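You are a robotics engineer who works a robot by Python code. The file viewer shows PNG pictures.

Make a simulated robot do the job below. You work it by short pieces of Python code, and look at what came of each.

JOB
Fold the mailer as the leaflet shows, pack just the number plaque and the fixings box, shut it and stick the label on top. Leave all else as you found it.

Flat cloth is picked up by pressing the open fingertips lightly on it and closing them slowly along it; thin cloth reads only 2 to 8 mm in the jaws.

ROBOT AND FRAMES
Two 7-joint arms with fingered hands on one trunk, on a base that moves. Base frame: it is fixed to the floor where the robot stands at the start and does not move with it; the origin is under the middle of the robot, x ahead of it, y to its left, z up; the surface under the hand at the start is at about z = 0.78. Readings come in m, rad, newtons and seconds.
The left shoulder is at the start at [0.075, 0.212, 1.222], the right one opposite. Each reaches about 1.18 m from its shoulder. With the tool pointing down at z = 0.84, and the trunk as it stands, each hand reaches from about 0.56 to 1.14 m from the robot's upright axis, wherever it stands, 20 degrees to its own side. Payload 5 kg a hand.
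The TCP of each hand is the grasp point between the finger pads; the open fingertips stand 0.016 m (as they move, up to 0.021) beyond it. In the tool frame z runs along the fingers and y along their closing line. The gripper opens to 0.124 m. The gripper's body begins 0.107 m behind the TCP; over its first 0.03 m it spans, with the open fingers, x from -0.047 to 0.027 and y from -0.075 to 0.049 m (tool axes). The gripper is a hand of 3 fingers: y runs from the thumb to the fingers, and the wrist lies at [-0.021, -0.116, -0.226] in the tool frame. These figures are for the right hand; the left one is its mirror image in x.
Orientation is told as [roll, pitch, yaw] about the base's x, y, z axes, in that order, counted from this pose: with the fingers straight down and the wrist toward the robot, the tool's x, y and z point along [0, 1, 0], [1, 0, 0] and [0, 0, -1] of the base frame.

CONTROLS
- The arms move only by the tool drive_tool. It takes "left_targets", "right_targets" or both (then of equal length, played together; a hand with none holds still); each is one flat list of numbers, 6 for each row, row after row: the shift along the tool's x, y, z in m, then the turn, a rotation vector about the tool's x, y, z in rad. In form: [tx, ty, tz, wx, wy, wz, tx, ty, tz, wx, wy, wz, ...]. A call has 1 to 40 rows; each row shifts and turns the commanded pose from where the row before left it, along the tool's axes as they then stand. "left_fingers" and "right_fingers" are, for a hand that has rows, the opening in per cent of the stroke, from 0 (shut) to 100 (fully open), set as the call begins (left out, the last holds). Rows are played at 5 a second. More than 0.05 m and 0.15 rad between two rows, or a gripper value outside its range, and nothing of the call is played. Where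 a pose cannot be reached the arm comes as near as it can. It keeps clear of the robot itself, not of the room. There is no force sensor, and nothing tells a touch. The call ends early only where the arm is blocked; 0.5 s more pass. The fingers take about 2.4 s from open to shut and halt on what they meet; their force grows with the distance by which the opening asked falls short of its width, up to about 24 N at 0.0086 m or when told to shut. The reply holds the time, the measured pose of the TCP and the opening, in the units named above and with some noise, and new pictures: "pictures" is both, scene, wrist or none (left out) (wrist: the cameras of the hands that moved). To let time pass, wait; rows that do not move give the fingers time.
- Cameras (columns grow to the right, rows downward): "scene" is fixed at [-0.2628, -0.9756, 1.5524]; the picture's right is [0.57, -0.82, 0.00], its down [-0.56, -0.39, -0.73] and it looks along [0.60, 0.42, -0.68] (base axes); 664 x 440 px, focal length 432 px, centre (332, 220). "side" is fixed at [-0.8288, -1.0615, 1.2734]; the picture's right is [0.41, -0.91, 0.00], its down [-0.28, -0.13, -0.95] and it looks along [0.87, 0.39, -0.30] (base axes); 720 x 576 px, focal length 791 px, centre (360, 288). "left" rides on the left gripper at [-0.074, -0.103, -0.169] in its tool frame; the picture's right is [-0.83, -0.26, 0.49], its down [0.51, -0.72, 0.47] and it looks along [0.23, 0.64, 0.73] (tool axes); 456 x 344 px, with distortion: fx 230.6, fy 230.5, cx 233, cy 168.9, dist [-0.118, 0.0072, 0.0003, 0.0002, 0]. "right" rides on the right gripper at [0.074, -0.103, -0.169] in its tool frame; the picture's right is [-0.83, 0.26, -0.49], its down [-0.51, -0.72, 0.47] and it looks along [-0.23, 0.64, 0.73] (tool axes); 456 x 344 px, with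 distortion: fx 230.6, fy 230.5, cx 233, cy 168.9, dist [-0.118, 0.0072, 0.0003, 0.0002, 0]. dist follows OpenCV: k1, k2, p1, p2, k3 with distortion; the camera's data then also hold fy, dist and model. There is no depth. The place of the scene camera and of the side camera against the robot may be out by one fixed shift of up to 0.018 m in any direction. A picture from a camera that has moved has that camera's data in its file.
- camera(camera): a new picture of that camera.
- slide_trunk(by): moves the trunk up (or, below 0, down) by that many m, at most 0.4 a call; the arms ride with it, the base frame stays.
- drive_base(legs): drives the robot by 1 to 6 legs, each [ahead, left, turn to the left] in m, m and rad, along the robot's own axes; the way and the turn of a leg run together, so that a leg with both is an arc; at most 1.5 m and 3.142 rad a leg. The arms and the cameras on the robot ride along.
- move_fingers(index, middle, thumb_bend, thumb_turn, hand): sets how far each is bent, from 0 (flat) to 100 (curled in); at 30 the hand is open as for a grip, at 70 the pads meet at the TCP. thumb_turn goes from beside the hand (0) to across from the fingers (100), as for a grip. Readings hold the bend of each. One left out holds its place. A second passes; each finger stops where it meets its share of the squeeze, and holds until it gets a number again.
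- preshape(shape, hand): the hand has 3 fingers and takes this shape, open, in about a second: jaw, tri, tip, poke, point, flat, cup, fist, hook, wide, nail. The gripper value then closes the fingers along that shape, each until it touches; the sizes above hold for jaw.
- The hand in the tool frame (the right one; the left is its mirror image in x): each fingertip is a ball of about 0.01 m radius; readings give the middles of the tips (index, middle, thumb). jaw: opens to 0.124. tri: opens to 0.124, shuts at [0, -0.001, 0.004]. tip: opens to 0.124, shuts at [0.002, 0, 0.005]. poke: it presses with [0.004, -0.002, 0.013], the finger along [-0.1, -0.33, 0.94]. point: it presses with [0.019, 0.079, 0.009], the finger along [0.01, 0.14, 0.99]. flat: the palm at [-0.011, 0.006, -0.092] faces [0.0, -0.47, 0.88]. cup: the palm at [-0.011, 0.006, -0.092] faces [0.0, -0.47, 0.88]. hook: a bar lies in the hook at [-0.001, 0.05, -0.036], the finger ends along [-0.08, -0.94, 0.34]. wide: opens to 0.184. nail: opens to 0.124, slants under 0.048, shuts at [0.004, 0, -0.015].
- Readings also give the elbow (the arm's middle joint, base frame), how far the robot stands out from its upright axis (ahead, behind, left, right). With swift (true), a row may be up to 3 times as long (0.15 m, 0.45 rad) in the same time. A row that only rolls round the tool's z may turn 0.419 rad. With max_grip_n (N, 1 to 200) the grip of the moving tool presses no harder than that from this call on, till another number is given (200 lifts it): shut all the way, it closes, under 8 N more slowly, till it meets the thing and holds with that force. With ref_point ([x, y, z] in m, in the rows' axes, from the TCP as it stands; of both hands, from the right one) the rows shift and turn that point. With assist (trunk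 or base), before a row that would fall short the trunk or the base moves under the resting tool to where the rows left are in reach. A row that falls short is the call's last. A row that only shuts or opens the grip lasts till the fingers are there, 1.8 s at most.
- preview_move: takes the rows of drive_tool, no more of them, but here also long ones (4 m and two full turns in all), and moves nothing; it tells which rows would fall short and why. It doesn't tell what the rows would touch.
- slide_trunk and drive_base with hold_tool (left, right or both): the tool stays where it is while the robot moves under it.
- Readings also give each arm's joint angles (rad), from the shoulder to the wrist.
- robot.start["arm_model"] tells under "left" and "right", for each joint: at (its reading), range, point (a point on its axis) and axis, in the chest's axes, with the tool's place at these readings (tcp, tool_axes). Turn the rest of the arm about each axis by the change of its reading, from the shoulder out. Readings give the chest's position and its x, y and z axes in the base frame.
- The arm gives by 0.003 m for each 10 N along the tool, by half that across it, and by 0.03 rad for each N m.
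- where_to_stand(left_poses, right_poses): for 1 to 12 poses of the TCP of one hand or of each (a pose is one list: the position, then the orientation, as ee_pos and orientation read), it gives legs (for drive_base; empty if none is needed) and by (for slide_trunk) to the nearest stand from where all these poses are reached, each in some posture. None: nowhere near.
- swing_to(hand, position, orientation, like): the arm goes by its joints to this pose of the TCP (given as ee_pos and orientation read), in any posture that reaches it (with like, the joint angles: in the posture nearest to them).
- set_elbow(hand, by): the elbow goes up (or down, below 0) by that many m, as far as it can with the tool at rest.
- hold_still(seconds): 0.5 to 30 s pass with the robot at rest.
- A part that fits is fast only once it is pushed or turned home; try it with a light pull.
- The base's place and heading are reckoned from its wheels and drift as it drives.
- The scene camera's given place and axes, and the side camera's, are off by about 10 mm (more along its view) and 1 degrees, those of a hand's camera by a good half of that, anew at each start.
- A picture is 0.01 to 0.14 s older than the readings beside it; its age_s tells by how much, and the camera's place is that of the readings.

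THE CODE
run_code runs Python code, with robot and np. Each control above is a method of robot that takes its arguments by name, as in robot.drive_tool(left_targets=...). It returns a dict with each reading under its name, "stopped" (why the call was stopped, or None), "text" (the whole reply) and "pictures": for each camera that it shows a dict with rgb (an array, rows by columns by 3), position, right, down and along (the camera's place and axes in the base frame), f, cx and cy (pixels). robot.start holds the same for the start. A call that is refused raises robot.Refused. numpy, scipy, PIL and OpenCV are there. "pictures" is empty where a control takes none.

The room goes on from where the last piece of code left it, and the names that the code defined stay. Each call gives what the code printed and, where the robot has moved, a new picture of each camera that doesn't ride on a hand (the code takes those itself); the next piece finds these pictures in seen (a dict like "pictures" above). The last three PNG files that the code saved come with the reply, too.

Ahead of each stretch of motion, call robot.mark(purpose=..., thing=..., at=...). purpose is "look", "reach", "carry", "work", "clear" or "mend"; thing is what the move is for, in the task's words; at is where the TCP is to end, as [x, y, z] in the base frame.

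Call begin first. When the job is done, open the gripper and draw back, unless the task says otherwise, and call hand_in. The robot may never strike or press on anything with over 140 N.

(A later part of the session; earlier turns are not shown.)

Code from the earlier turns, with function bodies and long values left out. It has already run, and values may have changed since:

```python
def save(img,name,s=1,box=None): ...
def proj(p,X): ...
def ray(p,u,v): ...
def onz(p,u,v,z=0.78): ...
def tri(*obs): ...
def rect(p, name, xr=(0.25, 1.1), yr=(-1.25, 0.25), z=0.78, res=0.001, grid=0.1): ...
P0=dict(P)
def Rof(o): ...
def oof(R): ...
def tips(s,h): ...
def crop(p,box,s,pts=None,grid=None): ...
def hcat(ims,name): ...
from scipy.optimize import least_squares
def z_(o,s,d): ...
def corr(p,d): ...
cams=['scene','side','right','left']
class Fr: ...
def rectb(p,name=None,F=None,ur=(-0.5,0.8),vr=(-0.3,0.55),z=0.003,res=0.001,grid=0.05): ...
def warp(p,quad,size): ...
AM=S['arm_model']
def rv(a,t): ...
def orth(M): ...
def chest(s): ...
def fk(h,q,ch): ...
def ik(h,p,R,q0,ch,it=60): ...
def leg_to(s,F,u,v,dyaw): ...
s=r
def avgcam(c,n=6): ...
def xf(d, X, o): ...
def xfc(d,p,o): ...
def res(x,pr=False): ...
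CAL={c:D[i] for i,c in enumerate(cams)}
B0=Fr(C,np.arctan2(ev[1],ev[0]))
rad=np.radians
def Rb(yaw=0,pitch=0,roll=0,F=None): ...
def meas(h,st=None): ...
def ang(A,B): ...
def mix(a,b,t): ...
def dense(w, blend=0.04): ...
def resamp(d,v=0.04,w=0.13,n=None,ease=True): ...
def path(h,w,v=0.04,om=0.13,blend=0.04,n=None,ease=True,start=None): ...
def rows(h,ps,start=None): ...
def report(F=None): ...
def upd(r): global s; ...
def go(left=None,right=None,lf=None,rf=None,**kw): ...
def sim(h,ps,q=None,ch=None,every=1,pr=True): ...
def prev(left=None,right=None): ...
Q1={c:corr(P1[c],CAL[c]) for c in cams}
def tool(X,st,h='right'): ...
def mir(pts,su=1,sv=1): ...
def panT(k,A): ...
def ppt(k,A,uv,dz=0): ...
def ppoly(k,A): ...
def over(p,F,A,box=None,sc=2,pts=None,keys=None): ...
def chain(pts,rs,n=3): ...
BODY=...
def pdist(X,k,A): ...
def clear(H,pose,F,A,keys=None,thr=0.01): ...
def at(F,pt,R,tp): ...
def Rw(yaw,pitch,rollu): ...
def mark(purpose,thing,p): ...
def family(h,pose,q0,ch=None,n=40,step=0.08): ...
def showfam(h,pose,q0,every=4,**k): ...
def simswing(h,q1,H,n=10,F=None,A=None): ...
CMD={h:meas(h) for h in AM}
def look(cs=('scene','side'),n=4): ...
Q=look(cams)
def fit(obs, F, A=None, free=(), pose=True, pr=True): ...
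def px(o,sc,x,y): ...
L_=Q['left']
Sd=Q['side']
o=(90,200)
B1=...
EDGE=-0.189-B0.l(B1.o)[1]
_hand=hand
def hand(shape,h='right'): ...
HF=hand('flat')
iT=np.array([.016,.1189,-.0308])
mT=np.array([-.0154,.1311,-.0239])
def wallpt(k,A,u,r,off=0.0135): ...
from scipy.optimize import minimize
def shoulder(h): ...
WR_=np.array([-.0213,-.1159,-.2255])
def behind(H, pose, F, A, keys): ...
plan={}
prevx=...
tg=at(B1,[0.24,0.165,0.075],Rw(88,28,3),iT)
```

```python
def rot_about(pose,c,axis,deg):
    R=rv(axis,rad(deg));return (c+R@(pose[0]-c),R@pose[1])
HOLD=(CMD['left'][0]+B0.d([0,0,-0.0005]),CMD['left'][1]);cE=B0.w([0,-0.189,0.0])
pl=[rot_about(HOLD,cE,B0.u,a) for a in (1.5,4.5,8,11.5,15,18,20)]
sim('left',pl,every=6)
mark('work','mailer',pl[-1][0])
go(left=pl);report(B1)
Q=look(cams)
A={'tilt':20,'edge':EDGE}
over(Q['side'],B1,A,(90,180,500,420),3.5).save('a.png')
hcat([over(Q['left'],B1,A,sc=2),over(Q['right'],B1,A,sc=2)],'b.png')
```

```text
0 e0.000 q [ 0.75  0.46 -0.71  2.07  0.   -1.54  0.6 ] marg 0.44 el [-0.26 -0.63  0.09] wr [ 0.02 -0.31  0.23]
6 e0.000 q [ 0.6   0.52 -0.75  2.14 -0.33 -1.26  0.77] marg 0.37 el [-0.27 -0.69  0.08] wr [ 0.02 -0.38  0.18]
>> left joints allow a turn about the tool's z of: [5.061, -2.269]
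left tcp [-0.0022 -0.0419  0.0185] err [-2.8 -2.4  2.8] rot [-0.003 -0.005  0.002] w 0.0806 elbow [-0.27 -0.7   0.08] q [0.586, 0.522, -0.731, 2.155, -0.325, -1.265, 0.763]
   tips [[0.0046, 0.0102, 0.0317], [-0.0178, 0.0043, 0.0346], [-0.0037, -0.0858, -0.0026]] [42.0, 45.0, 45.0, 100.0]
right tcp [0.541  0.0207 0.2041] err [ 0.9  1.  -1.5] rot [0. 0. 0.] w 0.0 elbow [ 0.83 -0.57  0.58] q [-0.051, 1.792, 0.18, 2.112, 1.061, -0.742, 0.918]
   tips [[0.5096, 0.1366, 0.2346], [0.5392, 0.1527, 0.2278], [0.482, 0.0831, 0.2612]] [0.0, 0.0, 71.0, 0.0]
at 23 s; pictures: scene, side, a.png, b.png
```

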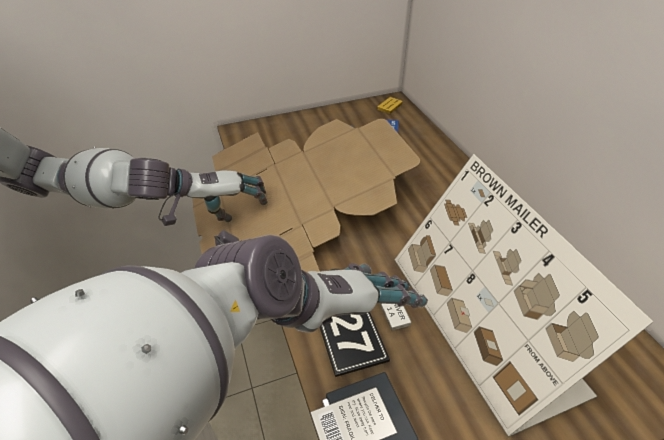

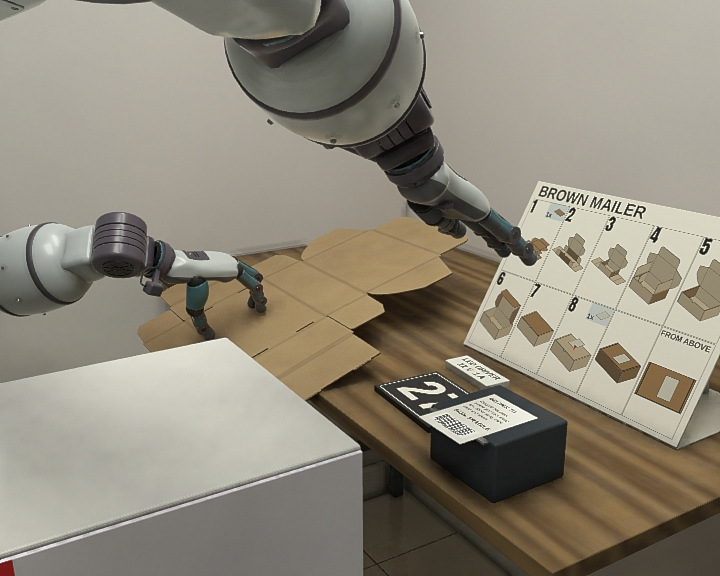

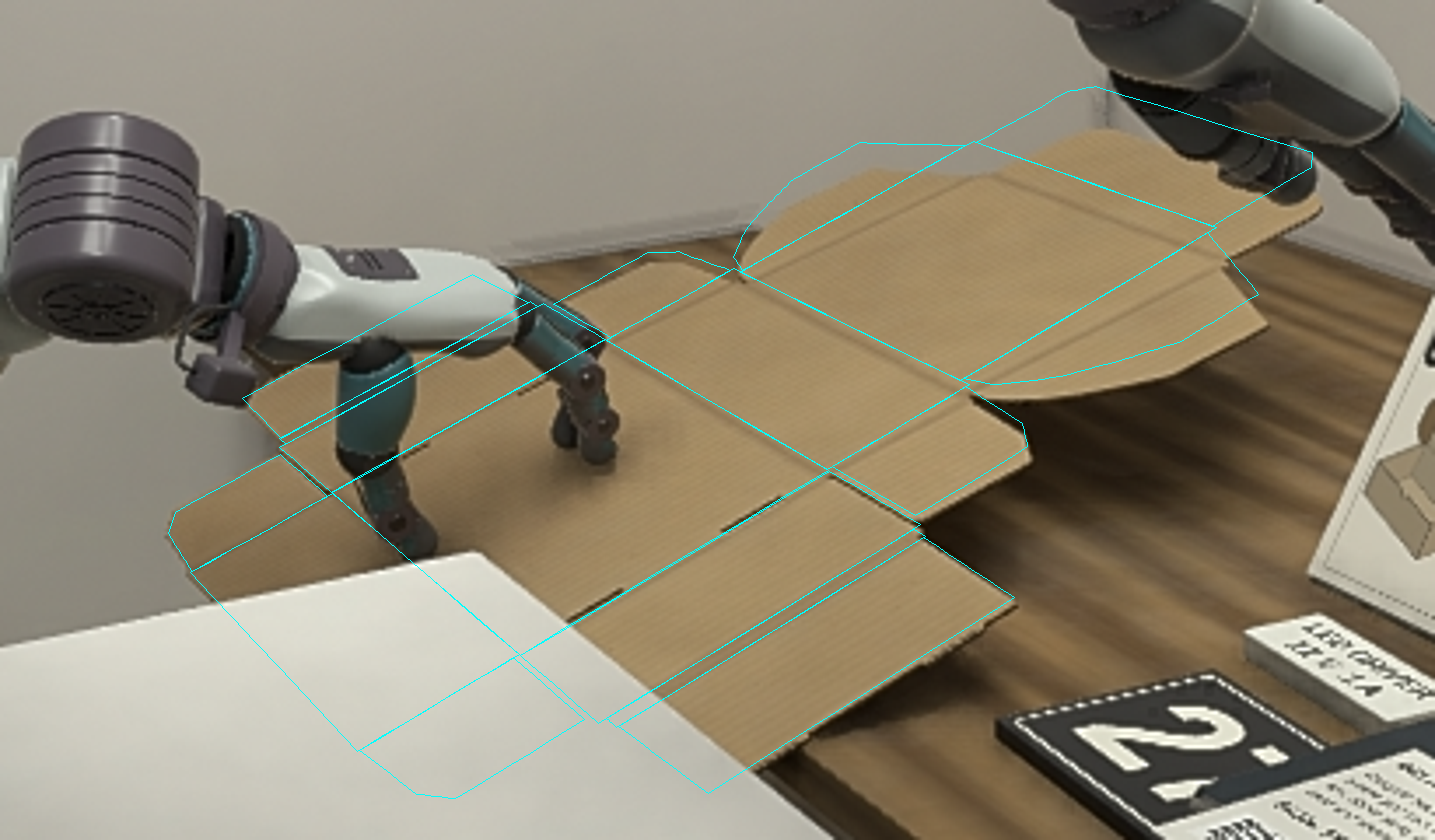

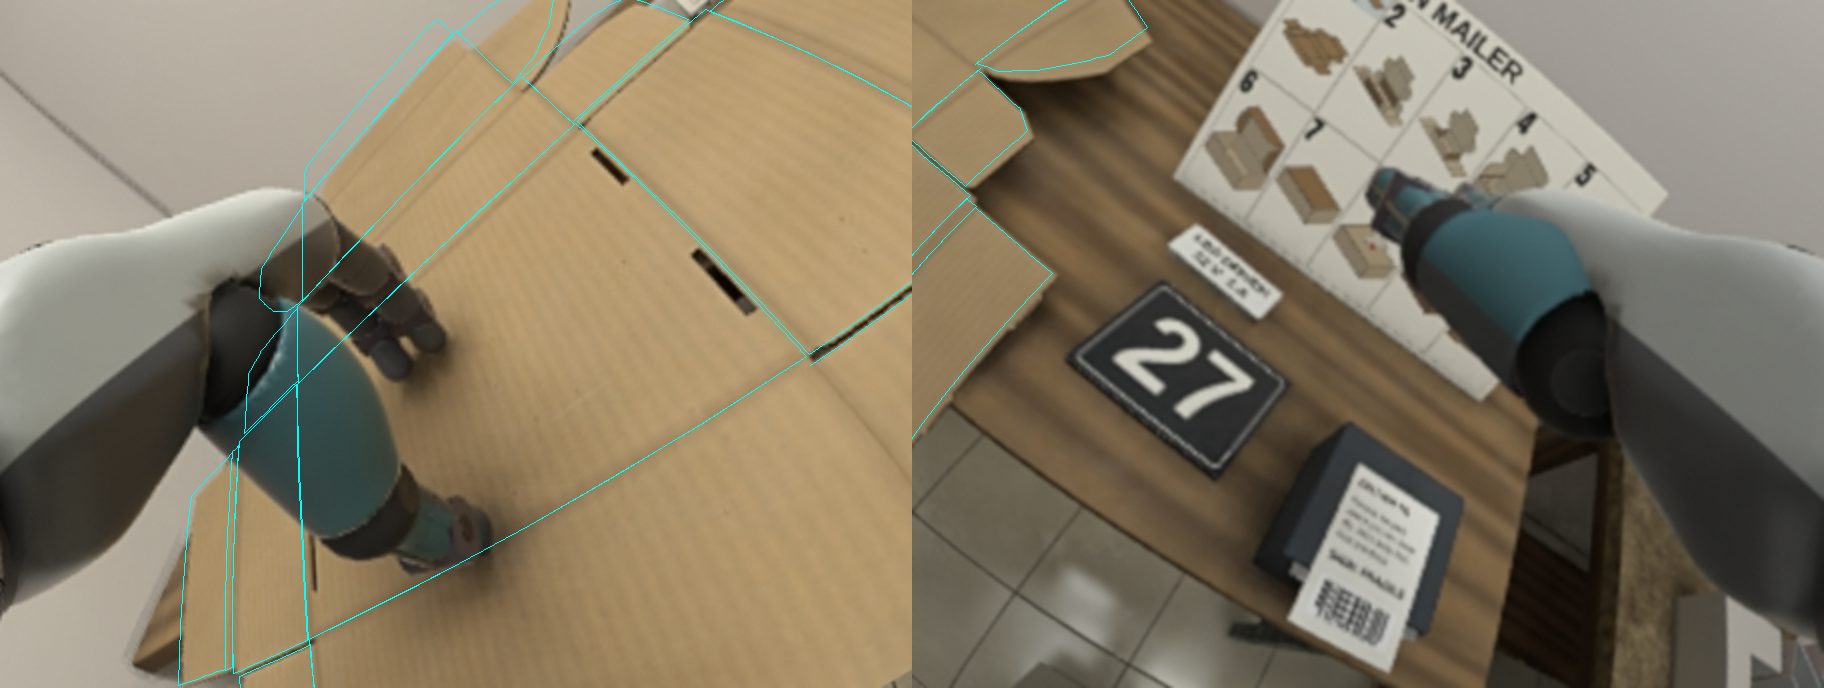

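```python
for k,a,b in [('dispTL',(441,390),(380,372.5)),('led',(448,360),(374,285)),('plq',(378,386),(316,313))]:
    Qs=corr(P0['scene'],CAL['scene']);Qd=corr(P0['side'],CAL['side'])
X,e=tri((Qd,492,447),(Q1['right'] if 0 else Qd,492,447.01)) if 0 else (None,None)
b=onz(Qd,493,503,0.7785);d=ray(Qd,492,447);t=((b-Qd['position'])[:2]@d[:2])/(d[:2]@d[:2]);print('dispenser corner',B0.l(b),B0.l(Qd['position']+d*t))
ENV={'table':([-0.47,-0.189,-0.03],[0.79,0.5,0.0]),'led':([0.33,0.015,0],[0.44,0.065,0.022]),'plaque':([0.35,-0.123,0],[0.505,-0.008,0.013]),'disp':([0.553,-0.19,0],[0.678,-0.045,0.08]),'cab':([0.44,-1.0,-0.78],[0.75,-0.377,0.172]),'wallL':([-0.6,-2,-1],[-0.475,1,2]),'wallB':([-1,0.5,-1],[2,0.6,2]),'remote':([-0.295,0.15,0],[-0.26,0.235,0.012]),'blue':([-0.29,0.29,0],[-0.19,0.385,0.018])}
def armsph(h,q):
    _,_,pts,_=fk(h,q,chest(s));sh,el,wr=pts[1],pts[3],pts[5];d=(el-wr)/np.linalg.norm(el-wr)
    o=[list(wr+d*a)+[r] for a,r in [(0.07,0.045),(0.15,0.076),(0.2,0.08),(0.3,0.055),(0.37,0.055)]]+[list(el)+[0.09]]+[list(el+(sh-el)*t)+[0.07] for t in (0.25,0.5)]
    return np.array(o)
def allsph(h,H,pose,q): return np.vstack([np.c_[pose[0]+H[:,:3]@pose[1].T,H[:,3]],armsph(h,q)])
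def envc(Sx,thr=0.015):
    X=B0.l(Sx[:,:3]);o={}
    for k,(a,b) in ENV.items():
        c=np.linalg.norm(np.maximum(np.maximum(np.array(a)-X,X-np.array(b)),0),axis=1)-Sx[:,3]
        if c.min()<thr:o[k]=(round(c.min()*1000),int(c.argmin()))
    a=np.array([0.106,0.0]);d=np.array([0.152,0.265]);L=np.linalg.norm(d);d=d/L
    t=np.clip((X[:,1:]-a)@d,0,L);c=np.sqrt(np.sum((X[:,1:]-a-t[:,None]*d)**2,1)+np.maximum(np.maximum(0.275-X[:,0],X[:,0]-0.7),0)**2)-Sx[:,3]
    if c.min()<thr:o['leaflet']=(round(c.min()*1000),int(c.argmin()))
    return o
def check(h,H,ps,F=None,As=None,q=None,every=1,other=None,thr=0.008,keys=None):
    q=np.array(s[h+'_joint angles']) if q is None else q;rg=np.array(AM[h]['range']);qs=[]
    for i,po in enumerate(ps):
        q,e=ik(h,*po,q,chest(s));qs.append(q)
        if i%every and i<len(ps)-1: continue
        Sx=allsph(h,H,po,q);o=envc(Sx)
        if As is not None:
            A=As[i] if isinstance(As,list) else As
            c=clear(H,po,F,A,keys=keys,thr=thr);c.pop('table',None);c.pop('wall',None);o.update(c)
        if other is not None:
            O=other[i] if isinstance(other,list) else other
            dd=np.linalg.norm(Sx[:,None,:3]-O[None,:,:3],axis=2)-Sx[:,3:4]-O[None,:,3]
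            if dd.min()<0.04:o['other']=(round(dd.min()*1000),)+tuple(int(x) for x in np.unravel_index(dd.argmin(),dd.shape))
        print(i,'e%.3f'%e if e>5e-4 else '','m%.2f'%np.minimum(q-rg[:,0],rg[:,1]-q).min(),'q',q.round(1),'el',B0.l(fk(h,q,chest(s))[2][3]).round(2),o)
    return qs
def cur(h,H): return allsph(h,H,meas(h),np.array(s[h+'_joint angles']))
sched={0:(88,17,10),10:(89,19,14),20:(90,21,18),30:(92,23,22),45:(95,26,27),60:(99,28,32),75:(105,28,35),90:(111,28,36),105:(116,27,36),125:(120,25,36)}
def sch(th): ks=sorted(sched);return [np.interp(th,ks,[sched[k][j] for k in ks]) for j in range(3)]
def tau(th): return float(np.interp(th,[0,15,60],[20,18,0]))
def backpose(th,u=0.11,r=0.073,off=0.0145):
    A={'back':th,'tilt':tau(th),'edge':EDGE};return at(B1,wallpt('back',A,u,r,off),Rw(*sch(th)),iT),A
A0={'back':-2.5,'lid':-1,'tilt':20,'edge':EDGE}
pre=at(B1,[0.245,0.168,0.045],Rw(86,12,6),iT);ins1=at(B1,[0.19,0.168,0.022],Rw(87,15,8),iT);ins2=at(B1,[0.11,0.162,0.02],Rw(*sch(0)),iT)
qR,e=ik('right',*pre,[1.65,0.76,-1.84,0.96,-0.12,1.02,1.11],chest(s));print(qR)
qs=check('right',HF,[pre,ins1,ins2],B1,A0,q=qR)
ths=[5,15,25,35,45,60,75,90,105,115]
check('right',HF,[backpose(t)[0] for t in ths],B1,[backpose(t)[1] for t in ths],q=qs[-1],other=allsph('left',hand(0.65,'left'),HOLD,ik('left',*HOLD,s['left_joint angles'],chest(s))[0]))
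print([ (t,clear(hand(0.65,'left'),HOLD,B1,{'back':t},keys=['back','lid','tuck'],thr=0.03)) for t in (105,115,125)])
q0=np.array(s['right_joint angles'])
for t in np.linspace(0,1,9):
    q=q0+(qR-q0)*t;p,R,pts,_=fk('right',q,chest(s));print(B0.l(p+R@mT).round(3),B0.l(pts[3]).round(2),envc(allsph('right',HF,(p,R),q)),clear(HF,(p,R),B1,A0))
```

```text
dispenser corner [ 0.66838829 -0.15815362 -0.0015    ] [ 0.665672   -0.16122252  0.06843133]
[ 1.81660611  0.80576367 -2.02539462  1.15577312 -0.32055764  0.75888143
  1.29628725]
0  m0.54 q [ 1.8  0.8 -2.   1.2 -0.3  0.8  1.3] el [ 0.65 -0.33  0.42] {}
1  m0.61 q [ 1.7  0.7 -2.   1.1 -0.3  0.7  1.2] el [ 0.62 -0.32  0.39] {'table': (12, 19)}
2  m0.63 q [ 1.7  0.6 -1.9  1.1 -0.3  0.6  1.2] el [ 0.59 -0.3   0.38] {'table': (10, 19), 'ebR': (3, 37, 'out')}
0  m0.63 q [ 1.8  0.7 -1.9  1.2 -0.3  0.6  1.2] el [ 0.61 -0.31  0.4 ] {'back': (-5, 16, 'out'), 'lid': (-6, 5, 'out'), 'ebR': (-12, 14, 'in'), 'lfR': (-12, 4, 'out')}
1  m0.68 q [ 1.7  0.7 -1.9  1.3 -0.3  0.6  1.1] el [ 0.62 -0.31  0.39] {'back': (-5, 16, 'out'), 'lid': (-3, 5, 'out'), 'ebR': (-12, 13, 'in'), 'lfR': (-12, 3, 'out')}
2  m0.74 q [ 1.7  0.7 -1.8  1.2 -0.3  0.6  1. ] el [ 0.62 -0.32  0.38] {'back': (-4, 16, 'out'), 'lid': (-2, 5, 'out'), 'ebR': (-12, 13, 'out'), 'lfR': (-11, 3, 'out')}
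3  m0.79 q [ 1.7  0.7 -1.8  1.2 -0.3  0.6  0.9] el [ 0.61 -0.32  0.37] {'back': (-3, 16, 'out'), 'lid': (0, 5, 'out'), 'ebR': (-11, 25, 'in'), 'lfR': (-9, 2, 'out')}
4  m0.83 q [ 1.6  0.7 -1.7  1.2 -0.3  0.7  0.9] el [ 0.61 -0.32  0.36] {'back': (-2, 16, 'out'), 'lid': (2, 5, 'out'), 'ebR': (-13, 26, 'in'), 'lfR': (-5, 2, 'out')}
5  m0.86 q [ 1.6  0.7 -1.7  1.1 -0.3  0.7  0.8] el [ 0.6  -0.32  0.35] {'back': (0, 16, 'out'), 'lid': (5, 17, 'out'), 'ebR': (-11, 29, 'out'), 'lfR': (1, 3, 'out')}
6  m0.81 q [ 1.7  0.7 -1.8  1.2 -0.4  0.8  0.8] el [ 0.6  -0.31  0.37] {'back': (1, 19, 'out'), 'lid': (5, 17, 'out'), 'ebR': (-11, 29, 'out'), 'lfR': (6, 15, 'out')}
7  m0.76 q [ 1.7  0.7 -1.8  1.2 -0.4  0.8  0.8] el [ 0.6  -0.3   0.39] {'back': (1, 19, 'out'), 'lid': (7, 17, 'out'), 'ebR': (-9, 29, 'out'), 'lfR': (8, 17, 'out')}
8  m0.70 q [ 1.8  0.7 -1.9  1.2 -0.5  0.8  0.8] el [ 0.6  -0.3   0.41] {'back': (2, 19, 'out'), 'lid': (8, 19, 'out'), 'ebR': (-6, 29, 'out')}
9  m0.67 q [ 1.8  0.7 -1.9  1.3 -0.5  0.8  0.9] el [ 0.6  -0.3   0.42] {'back': (1, 19, 'out'), 'lid': (8, 19, 'out'), 'ebR': (-4, 29, 'out')}
[(105, {'back': (27, 3, 'in'), 'lid': (29, 3, 'in'), 'table': (2, 19)}), (115, {'back': (13, 3, 'in'), 'lid': (14, 3, 'in'), 'table': (2, 19)}), (125, {'back': (-1, 3, 'in'), 'lid': (-6, 0, 'in'), 'tuck': (4, 46, 'in'), 'table': (2, 19)})]
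[ 0.537 -0.     0.227] [ 0.83 -0.58  0.58] {} {}
[0.616 0.037 0.228] [ 0.84 -0.61  0.53] {} {}
[0.649 0.061 0.205] [ 0.84 -0.62  0.47] {} {}
[0.626 0.081 0.169] [ 0.83 -0.61  0.41] {} {}
[0.551 0.099 0.132] [ 0.81 -0.57  0.37] {} {}
[0.443 0.106 0.104] [ 0.78 -0.51  0.34] {'disp': (-8, 44), 'cab': (7, 51)} {}
[0.331 0.095 0.083] [ 0.74 -0.45  0.34] {'disp': (-20, 46)} {}
[0.25  0.069 0.062] [ 0.7  -0.38  0.37] {'disp': (-4, 46)} {}
[0.231 0.049 0.044] [ 0.65 -0.33  0.42] {} {}
at 23 s; pictures: none, as the robot has not moved
```

```python
ENV['disp']=([0.553,-0.19,0],[0.672,-0.045,0.073])
def envmin(Sx):
    o=envc(Sx,thr=1);return min(v[0] for v in o.values())/1000
def tau(th): return float(np.interp(th,[0,25,75],[20,19,0]))
prevx=np.array([88,22,12.]);sched={};q=qR
for th in [0,10,20,30,45,60,75,90,105,120]:
    A={'back':th,'tilt':tau(th),'edge':EDGE}
    def po(x): return at(B1,wallpt('back',A,0.112,0.075,0.0145),Rw(*x),iT)
    def c(x):
        P_=po(x);qq,e=ik('right',*P_,q,chest(s))
        pen=max(0,-0.001-behind(HF,P_,B1,A,['back','ebR','lid','lfR']))
        tb=max(0,0.018-envmin(allsph('right',HF,P_,qq)))
        return (pen*1000)**2+(tb*1000)**2*3+(e*1000)**2+0.02*np.sum((x-prevx)**2)
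    r=minimize(c,prevx,method='Nelder-Mead',options=dict(xatol=0.5,fatol=0.2,initial_simplex=np.vstack([prevx,prevx+np.eye(3)*6])));x=r.x;prevx=x;sched[th]=x
    q,e=ik('right',*po(x),q,chest(s))
    print(th,x.round(0),round(r.fun,1),clear(HF,po(x),B1,A),envc(allsph('right',HF,po(x),q),0.03))
for zz,pp in [(0.13,0),(0.16,5)]:
    hi=at(B1,[0.30,0.15,zz],Rw(75,pp,0),iT);qH,e=ik('right',*hi,[1.8,0.9,-1.9,1.3,-0.3,0.7,1.3],chest(s));print(qH.round(2),e)
    for t in np.linspace(0,1,9):
        q=q0+(qH-q0)*t;p,R,pts,_=fk('right',q,chest(s));print(B0.l(p+R@mT).round(3),B0.l(pts[3]).round(2),envc(allsph('right',HF,(p,R),q),0.06),clear(HF,(p,R),B1,A0,thr=0.04))
```

```text
0 [98. 30.  3.] 23.3 {'back': (0, 16, 'out'), 'lid': (0, 5, 'out'), 'ebR': (-5, 29, 'out'), 'lfR': (-5, 3, 'out')} {'led': (18, 44), 'leaflet': (18, 46)}
10 [98. 36. 11.] 1.8 {'back': (2, 19, 'out'), 'lid': (2, 5, 'out'), 'ebR': (-1, 29, 'out'), 'lfR': (-1, 3, 'out')} {'led': (18, 44), 'plaque': (18, 47), 'leaflet': (18, 46)}
20 [100.  38.  15.] 0.5 {'back': (2, 19, 'out'), 'lid': (6, 17, 'out'), 'ebR': (-1, 29, 'out'), 'lfR': (5, 3, 'out')} {'led': (21, 47), 'plaque': (20, 47), 'leaflet': (19, 46)}
30 [101.  39.  18.] 0.4 {'back': (2, 19, 'out'), 'lid': (6, 18, 'out'), 'ebR': (-1, 29, 'out'), 'lfR': (7, 17, 'out')} {'led': (18, 47), 'plaque': (22, 47), 'leaflet': (18, 46)}
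45 [103.  39.  26.] 1.3 {'back': (2, 19, 'out'), 'lid': (6, 18, 'out'), 'ebR': (-1, 29, 'out'), 'lfR': (7, 17, 'out')} {'led': (18, 47), 'plaque': (25, 47), 'leaflet': (28, 46)}
60 [107.  39.  28.] 0.5 {'back': (2, 19, 'out'), 'lid': (6, 18, 'out'), 'ebR': (-1, 29, 'out'), 'lfR': (8, 17, 'out')} {'led': (18, 47), 'leaflet': (21, 46)}
75 [110.  40.  30.] 0.2 {'back': (2, 19, 'out'), 'lid': (6, 19, 'out'), 'ebR': (-1, 29, 'out'), 'lfR': (8, 18, 'out')} {'led': (18, 47), 'leaflet': (20, 46)}
90 [114.  41.  31.] 0.3 {'back': (1, 19, 'out'), 'lid': (6, 19, 'out'), 'ebR': (-1, 29, 'out'), 'lfR': (9, 18, 'out')} {'led': (28, 47), 'leaflet': (28, 46)}
105 [117.  42.  32.] 0.3 {'back': (1, 19, 'out'), 'lid': (6, 19, 'out'), 'ebR': (-1, 29, 'out')} {}
120 [120.  41.  32.] 0.2 {'back': (2, 19, 'out'), 'lid': (6, 19, 'out'), 'ebR': (-1, 29, 'out')} {}
[ 2.23  0.94 -2.33  1.48 -0.61  0.66  1.88] 4.936350803145896e-07
[ 0.537 -0.     0.227] [ 0.83 -0.58  0.58] {} {}
[0.602 0.033 0.244] [ 0.84 -0.61  0.54] {} {}
[0.615 0.054 0.241] [ 0.85 -0.62  0.49] {} {}
[0.574 0.074 0.228] [ 0.84 -0.6   0.44] {} {}
[0.488 0.087 0.214] [ 0.82 -0.56  0.41] {} {}
[0.381 0.085 0.201] [ 0.8  -0.51  0.4 ] {} {}
[0.288 0.064 0.181] [ 0.77 -0.45  0.42] {} {}
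[0.249 0.039 0.15 ] [ 0.74 -0.4   0.47] {} {}
[0.294 0.032 0.123] [ 0.7  -0.37  0.55] {} {}
[ 2.2   0.99 -2.26  1.49 -0.56  0.68  1.82] 0.00013787835442527897
[ 0.537 -0.     0.227] [ 0.83 -0.58  0.58] {} {}
[0.599 0.034 0.25 ] [ 0.84 -0.61  0.54] {} {}
[0.615 0.057 0.254] [ 0.85 -0.62  0.5 ] {} {}
[0.58  0.076 0.247] [ 0.84 -0.61  0.45] {} {}
[0.503 0.089 0.237] [ 0.83 -0.57  0.42] {} {}
[0.403 0.088 0.228] [ 0.8  -0.52  0.41] {} {}
[0.312 0.07  0.211] [ 0.78 -0.46  0.42] {} {}
[0.266 0.045 0.183] [ 0.75 -0.42  0.47] {} {}
[0.293 0.032 0.154] [ 0.72 -0.39  0.54] {} {}
at 23 s; pictures: none, as the robot has not moved
```

```python
sched={0:(95,26,4),10:(96,32,10),20:(98,35,14),30:(99,36,17),45:(102,36,24),60:(105,36,27),75:(109,37,28),90:(114,37,29),105:(118,37,30),120:(121,37,30)}
def backpose(th,u=0.112,r=0.075,off=0.0145):
    A={'back':th,'tilt':tau(th),'edge':EDGE};return at(B1,wallpt('back',A,u,r,off),Rw(*sch(th)),iT),A
hi=at(B1,[0.30,0.15,0.13],Rw(78,5,0),iT)
fam=family('right',hi,[2.2,0.94,-2.3,1.48,-0.6,0.66,1.88]);qH=min(fam,key=lambda q:abs(q[2]+2.0));print(qH.round(2))
for t in np.linspace(0,1,9):
    q=q0+(qH-q0)*t;p,R,pts,_=fk('right',q,chest(s));print(B0.l(p+R@mT).round(3),envc(allsph('right',HF,(p,R),q),0.06),clear(HF,(p,R),B1,A0,thr=0.04))
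pre=at(B1,[0.245,0.16,0.04],Rw(86,14,4),iT);ins1=at(B1,[0.18,0.163,0.03],Rw(91,20,4),iT);ins2=at(B1,[0.112,0.16,0.036],Rw(95,24,4),iT)
pr=path('right',[pre,ins1,ins2],v=0.035,start=hi)
qs=check('right',HF,pr,B1,A0,q=qH)
ths=[0,8,16,24,32,40,50,60,70,80,90,100,110]
check('right',HF,[backpose(t)[0] for t in ths],B1,[backpose(t)[1] for t in ths],q=qs[-1],thr=0.0);
```

```text
[ 1.99  1.   -2.    1.42 -0.71  0.77  1.83]
[ 0.537 -0.     0.227] {} {}
[0.6   0.041 0.259] {} {}
[0.622 0.065 0.27 ] {} {}
[0.595 0.083 0.266] {} {}
[0.527 0.093 0.253] {} {}
[0.432 0.092 0.233] {} {}
[0.34  0.074 0.205] {} {}
[0.283 0.048 0.166] {} {}
[0.291 0.032 0.124] {} {}
0  m0.59 q [ 1.9  1.  -2.   1.4 -0.7  0.8  1.8] el [ 0.71 -0.38  0.47] {}
1  m0.64 q [ 1.9  0.9 -1.9  1.3 -0.6  0.8  1.7] el [ 0.7  -0.37  0.45] {}
2  m0.69 q [ 1.8  0.9 -1.9  1.3 -0.6  0.8  1.5] el [ 0.69 -0.36  0.42] {}
3  m0.75 q [ 1.7  0.9 -1.8  1.2 -0.5  0.8  1.4] el [ 0.67 -0.35  0.4 ] {}
4  m0.79 q [ 1.7  0.8 -1.8  1.1 -0.5  0.8  1.4] el [ 0.65 -0.34  0.37] {}
5  m0.82 q [ 1.6  0.7 -1.7  1.  -0.4  0.9  1.3] el [ 0.62 -0.33  0.36] {}
6  m0.85 q [ 1.6  0.7 -1.7  1.  -0.4  0.9  1.3] el [ 0.6  -0.32  0.34] {}
7  m0.86 q [ 1.6  0.6 -1.7  0.9 -0.4  1.   1.2] el [ 0.57 -0.31  0.33] {}
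8  m0.84 q [ 1.6  0.6 -1.7  0.9 -0.4  1.   1.2] el [ 0.55 -0.3   0.33] {'ebR': (5, 26, 'out'), 'lfR': (7, 2, 'out')}
9  m0.82 q [ 1.6  0.6 -1.7  0.9 -0.4  1.   1.2] el [ 0.54 -0.3   0.33] {'ebR': (4, 25, 'out'), 'lfR': (4, 2, 'out')}
0  m0.88 q [ 1.6  0.6 -1.7  0.9 -0.4  1.   1.2] el [ 0.56 -0.3   0.33] {'back': (-2, 16, 'out'), 'lid': (-2, 5, 'out'), 'ebR': (-12, 26, 'out'), 'lfR': (-11, 2, 'out')}
1  m0.85 q [ 1.5  0.6 -1.6  0.9 -0.3  1.   1.1] el [ 0.55 -0.31  0.32] {'back': (0, 16, 'out'), 'ebR': (-6, 29, 'out'), 'lfR': (-4, 3, 'out')}
2  m0.83 q [ 1.5  0.6 -1.6  0.9 -0.3  1.1  1. ] el [ 0.55 -0.31  0.31] {'ebR': (-5, 29, 'out')}
3  m0.84 q [ 1.5  0.6 -1.6  0.9 -0.3  1.1  1. ] el [ 0.55 -0.31  0.31] {'ebR': (-5, 29, 'out')}
4  m0.83 q [ 1.5  0.6 -1.5  0.9 -0.3  1.1  0.9] el [ 0.55 -0.31  0.31] {'ebR': (-5, 29, 'out')}
5  m0.84 q [ 1.5  0.6 -1.5  0.9 -0.4  1.1  0.9] el [ 0.55 -0.31  0.31] {'ebR': (-5, 29, 'out')}
6  m0.84 q [ 1.5  0.6 -1.5  0.9 -0.4  1.1  0.8] el [ 0.55 -0.31  0.32] {'ebR': (-5, 29, 'out')}
7  m0.84 q [ 1.6  0.6 -1.5  0.9 -0.4  1.1  0.8] el [ 0.55 -0.3   0.32] {'ebR': (-5, 29, 'out')}
8  m0.81 q [ 1.6  0.5 -1.6  0.8 -0.4  1.1  0.8] el [ 0.54 -0.3   0.32] {'ebR': (-4, 29, 'out')}
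9  m0.81 q [ 1.6  0.5 -1.6  0.8 -0.4  1.2  0.8] el [ 0.53 -0.3   0.33] {'ebR': (-4, 29, 'out')}
10  m0.82 q [ 1.6  0.5 -1.6  0.9 -0.5  1.2  0.8] el [ 0.54 -0.29  0.34] {'ebR': (-3, 29, 'out')}
11  m0.82 q [ 1.6  0.5 -1.6  0.9 -0.5  1.2  0.8] el [ 0.54 -0.29  0.34] {'ebR': (-2, 29, 'out')}
12  m0.82 q [ 1.6  0.6 -1.6  1.  -0.5  1.2  0.8] el [ 0.54 -0.29  0.35] {'ebR': (-1, 29, 'out')}
at 23 s; pictures: none, as the robot has not moved
```

```python
def swing(h,pose,q):
    r=upd(robot.swing_to(hand=h,position=[float(x) for x in pose[0]],orientation=[float(x) for x in oof(pose[1])],like=[float(x) for x in q]))
    CMD[h]=pose;return not r['stopped']
mark('reach','mailer back wall',ins2[0])
ok=swing('right',hi,qH);report(B1)
e=np.linalg.norm(meas('right')[0]-hi[0])
if ok and e<0.006 and np.abs(np.array(s['right_joint angles'])-qH).max()<0.4:
    go(right=pr);report(B1)
Q=look(cams)
over(Q['side'],B1,A0,(90,130,600,440),3,tips(s,'right')).save('a.png')
hcat([over(Q['left'],B1,A0,sc=2),over(Q['right'],B1,A0,sc=2)],'b.png')
```

```text
left tcp [-0.0027 -0.042   0.0201] err [-3.4 -2.5  4.4] rot [-0.002 -0.002 -0.006] w 0.0808 elbow [-0.28 -0.7   0.08] q [0.592, 0.531, -0.742, 2.154, -0.321, -1.262, 0.766]
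   tips [[0.004, 0.0084, 0.0328], [-0.0186, 0.0056, 0.0366], [-0.0035, -0.0885, -0.0025]] [44.0, 44.0, 44.0, 99.0]
right tcp [0.4166 0.1421 0.0896] err [0.  0.4 0.6] rot [-0.001 -0.    -0.001] w 0.0 elbow [ 0.72 -0.39  0.48] q [1.95, 1.012, -1.948, 1.417, -0.75, 0.789, 1.854]
   tips [[0.3001, 0.1498, 0.1293], [0.2941, 0.184, 0.1248], [0.3434, 0.1064, 0.1529]] [0.0, 0.0, 71.0, 0.0]
>> right joints allow a turn about the tool's z of: [4.538, -0.873]
left tcp [-0.0027 -0.0417  0.0199] err [-3.4 -2.2  4.2] rot [-0.002 -0.002 -0.004] w 0.0792 elbow [-0.28 -0.7   0.08] q [0.593, 0.529, -0.74, 2.155, -0.323, -1.264, 0.766]
   tips [[0.0044, 0.007, 0.0329], [-0.0187, 0.0059, 0.0364], [-0.0033, -0.0888, -0.0031]] [44.0, 44.0, 44.0, 99.0]
right tcp [ 0.2034  0.1903 -0.0389] err [-2.9  0.6 -0.3] rot [-0.    -0.005  0.003] w 0.0 elbow [ 0.54 -0.3   0.32] q [1.562, 0.55, -1.644, 0.86, -0.436, 1.002, 1.25]
   tips [[0.1087, 0.1597, 0.0339], [0.0921, 0.1904, 0.0359], [0.1678, 0.1312, 0.0377]] [0.0, 0.0, 71.0, 0.0]
at 33 s; pictures: scene, side, a.png, b.png
```

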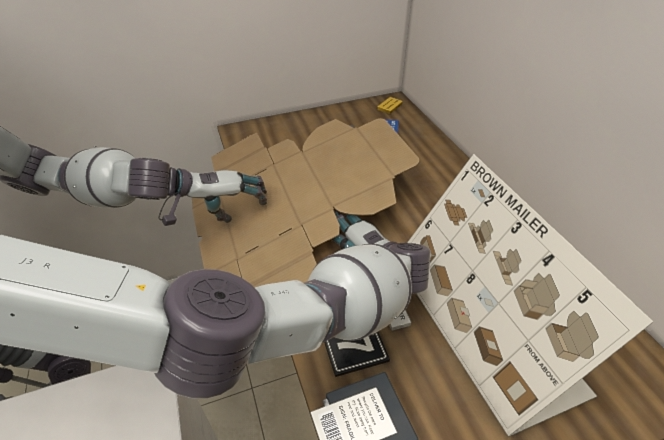

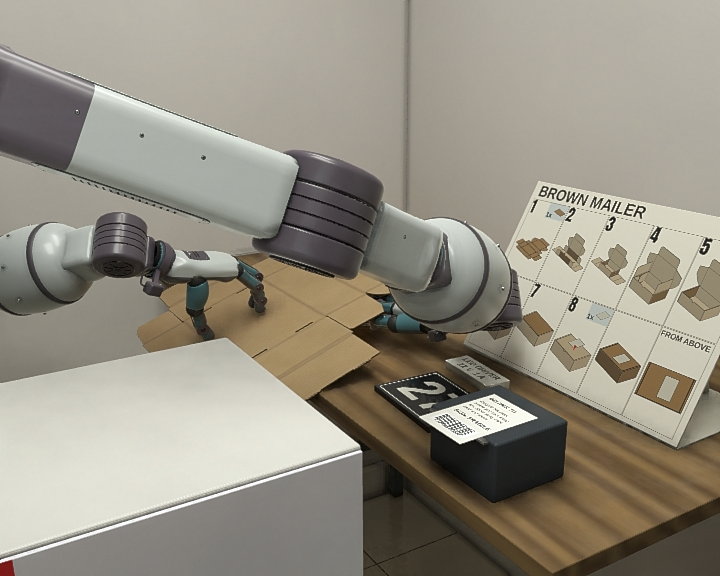

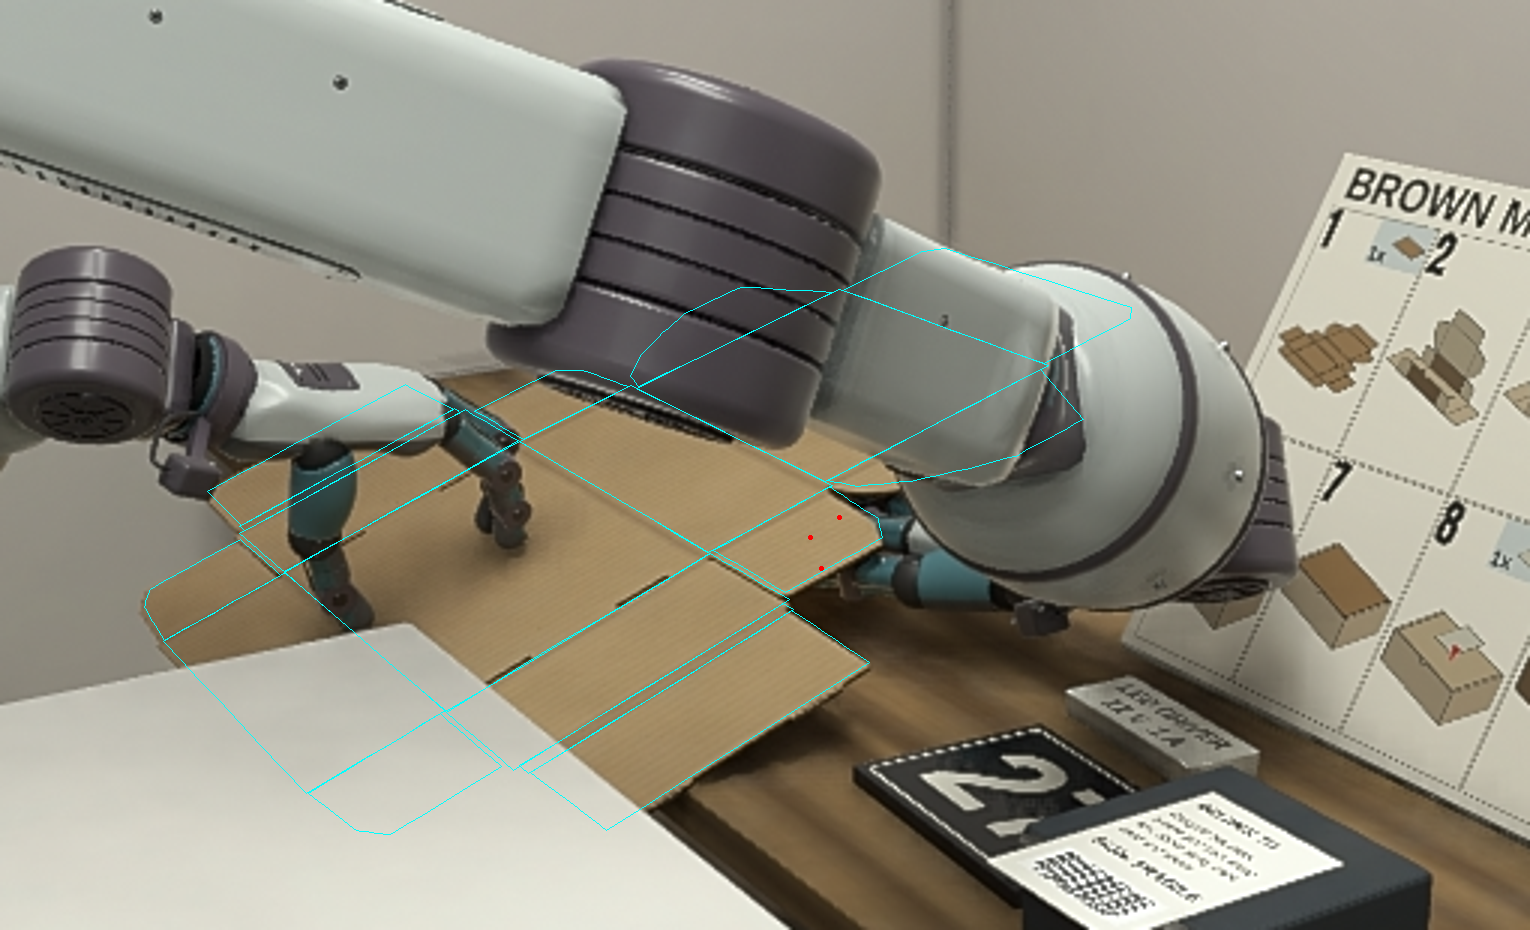

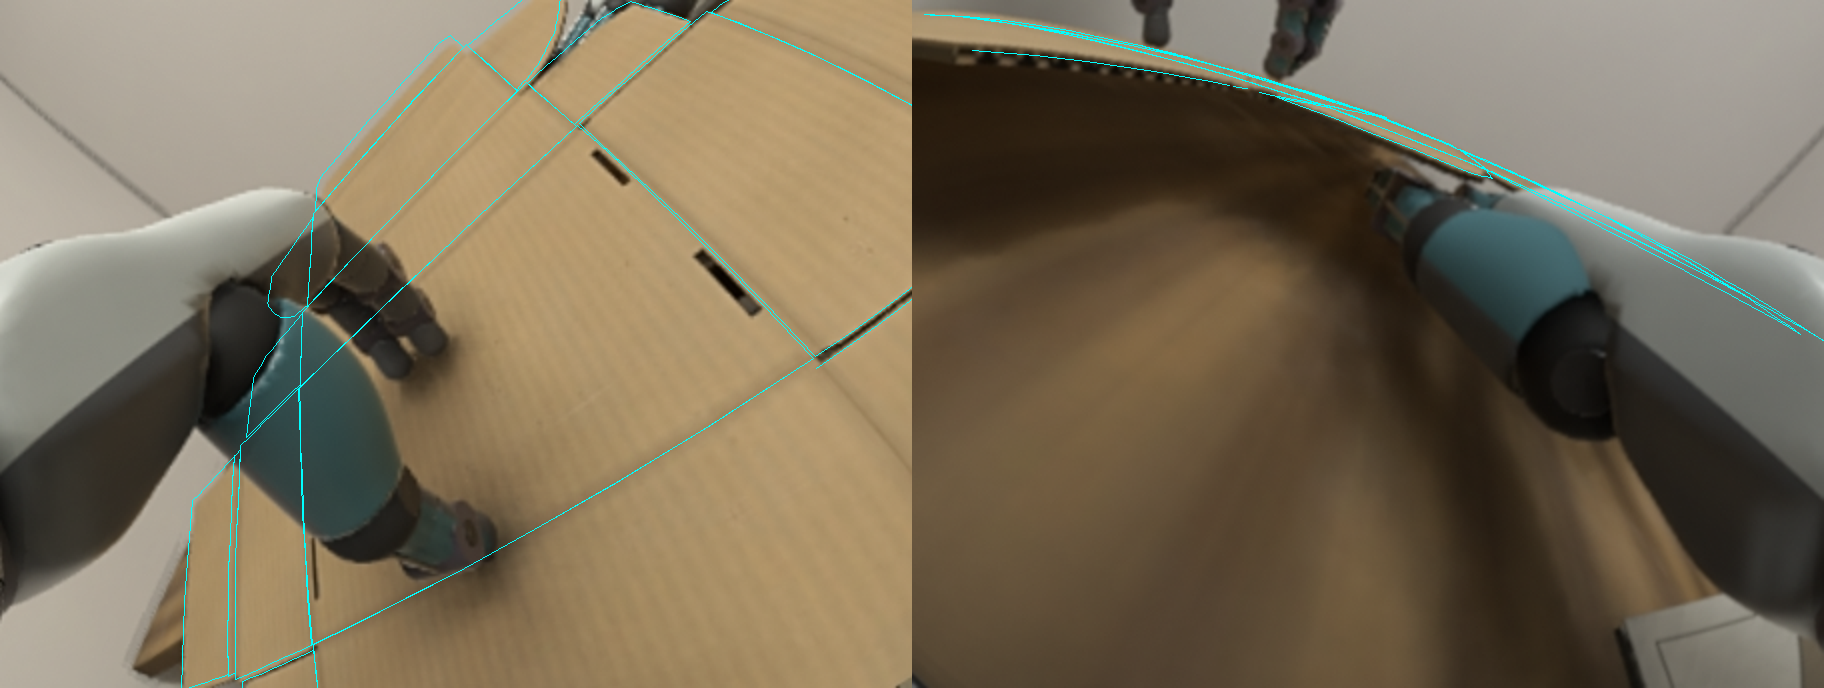

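```python
HOLD2=(HOLD[0]+B0.d([0,0,-0.001]),HOLD[1])
ths=[4,9,15,22,29,36,43,50,57,64,71,77,83,88,90]
pr=[backpose(t,off=0.0145+max(0,(10-t))*0.0006)[0] for t in ths]
pl=[rot_about(mix(HOLD,HOLD2,min(1,t/40)),cE,B0.u,tau(t)) for t in ths]
mark('work','mailer back wall',pr[-1][0])
go(left=pl,right=pr);report(B1)
Q=look(cams);A={'back':90}
over(Q['scene'],B1,A,(170,40,460,340),3.5,tips(s,'right')).save('a.png')
hcat([over(Q['left'],B1,A,sc=2),over(Q['right'],B1,A,sc=2)],'b.png')
```

```text
>> left joints allow a turn about the tool's z of: [4.189, -1.92]
>> right joints allow a turn about the tool's z of: [4.538, -3.84]
left tcp [-0.0015 -0.0344  0.0193] err [-2.2 -0.3  5. ] rot [ 0.016 -0.004  0.013] w 0.0806 elbow [-0.26 -0.62  0.09] q [0.756, 0.457, -0.703, 2.08, 0.016, -1.564, 0.599]
   tips [[0.006, 0.0158, 0.0142], [-0.0183, 0.0158, 0.0194], [-0.0012, -0.0864, 0.0129]] [44.0, 44.0, 44.0, 99.0]
right tcp [0.1754 0.1922 0.0157] err [ 0.2  3.  -0.4] rot [-0.002 -0.003 -0.003] w 0.119 elbow [ 0.54 -0.29  0.33] q [1.599, 0.539, -1.576, 0.887, -0.485, 1.178, 0.824]
   tips [[0.1115, 0.106, 0.0771], [0.0863, 0.1252, 0.0903], [0.1776, 0.1005, 0.0655]] [0.0, 0.0, 32.0, 0.0]
at 37 s; pictures: scene, side, a.png, b.png
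```

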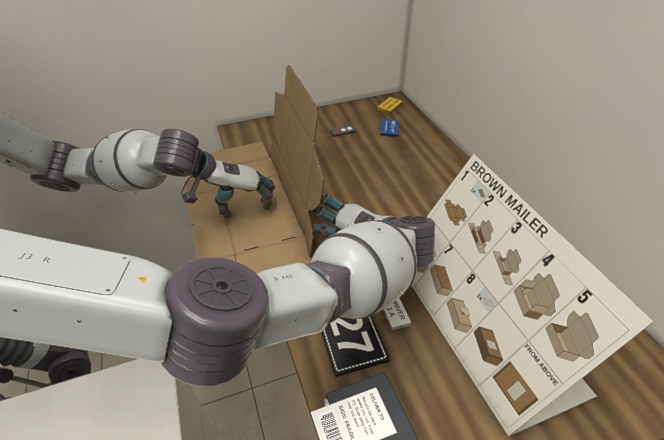

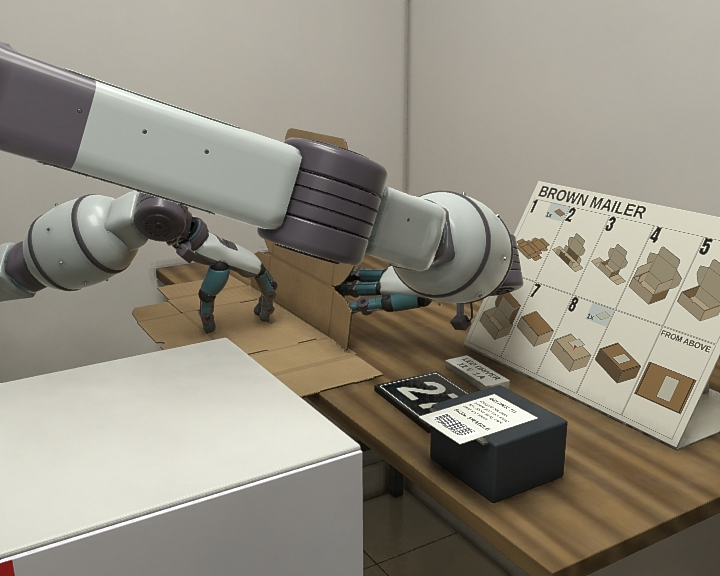

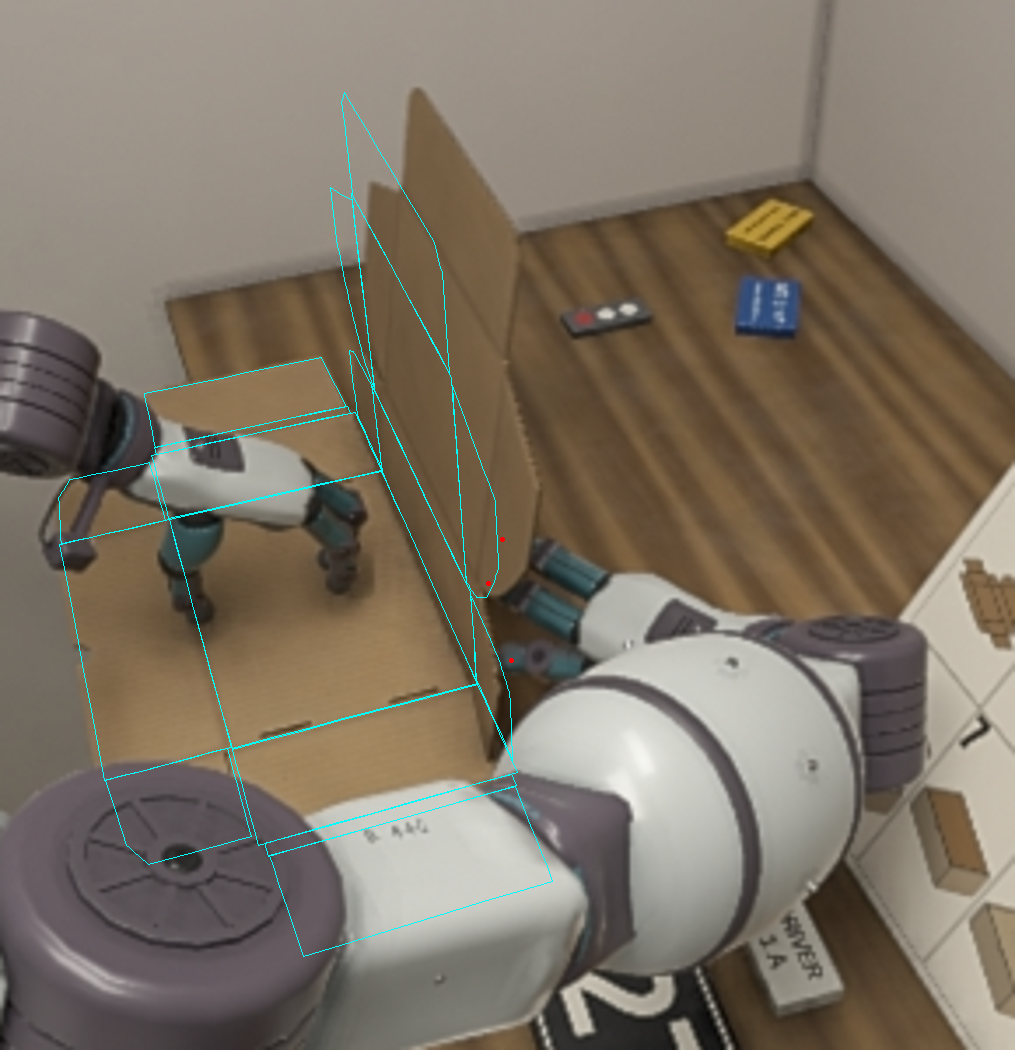

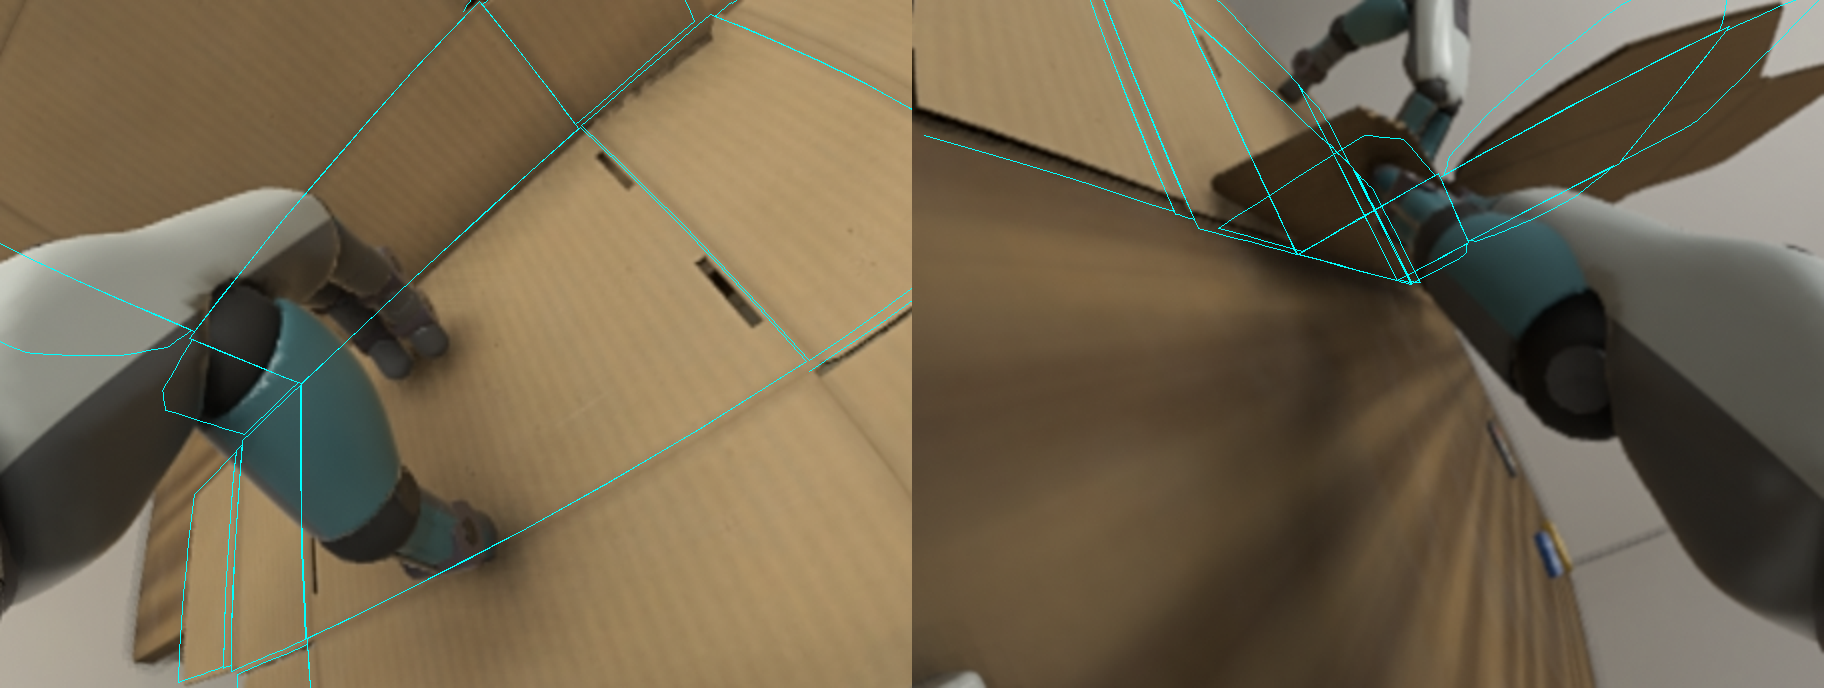

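```python
sched.update({90:(117,36,28),105:(123,36,28),120:(127,36,28)})
pr=[backpose(t)[0] for t in (94,100,106,110,111)]
check('right',HF,pr,B1,[backpose(t)[1] for t in (94,100,106,110,111)],thr=0.0,every=4)
go(right=pr);report(B1)
Qa=look(('scene',),2)
pr=[backpose(t)[0] for t in (107,98,88,78,72)]
go(right=pr)
Q=look(cams);A={'back':90}
hcat([over(Qa['scene'],B1,{'back':110},(170,40,400,300),3.3),over(Q['scene'],B1,A,(170,40,400,300),3.3,tips(s,'right'))],'a.png')
hcat([over(Q['left'],B1,A,sc=2),over(Q['right'],B1,A,sc=2)],'b.png')
```

```text
0  m0.77 q [ 1.6  0.5 -1.6  0.9 -0.5  1.2  0.8] el [ 0.52 -0.28  0.34] {}
4  m0.72 q [ 1.7  0.5 -1.6  0.9 -0.6  1.3  0.8] el [ 0.52 -0.28  0.35] {}
>> right joints allow a turn about the tool's z of: [5.061, -6.283]
left tcp [-0.0012 -0.0342  0.0194] err [-1.8 -0.2  5.1] rot [ 0.009 -0.003  0.011] w 0.0837 elbow [-0.25 -0.62  0.09] q [0.759, 0.456, -0.703, 2.077, 0.021, -1.571, 0.595]
   tips [[0.0066, 0.0176, 0.0148], [-0.0178, 0.0159, 0.0192], [-0.0018, -0.0848, 0.0129]] [43.0, 44.0, 42.0, 100.0]
right tcp [0.166  0.1703 0.0226] err [-1.   0.3  1.1] rot [-0.003 -0.    -0.005] w 0.119 elbow [ 0.51 -0.28  0.35] q [1.658, 0.494, -1.642, 0.873, -0.562, 1.286, 0.852]
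   tips [[0.1115, 0.0751, 0.0802], [0.0812, 0.0906, 0.0893], [0.1769, 0.0813, 0.075]] [0.0, 0.0, 70.0, 0.0]
>> right joints allow a turn about the tool's z of: [4.712, -3.84]
at 40 s; pictures: scene, side, a.png, b.png
```

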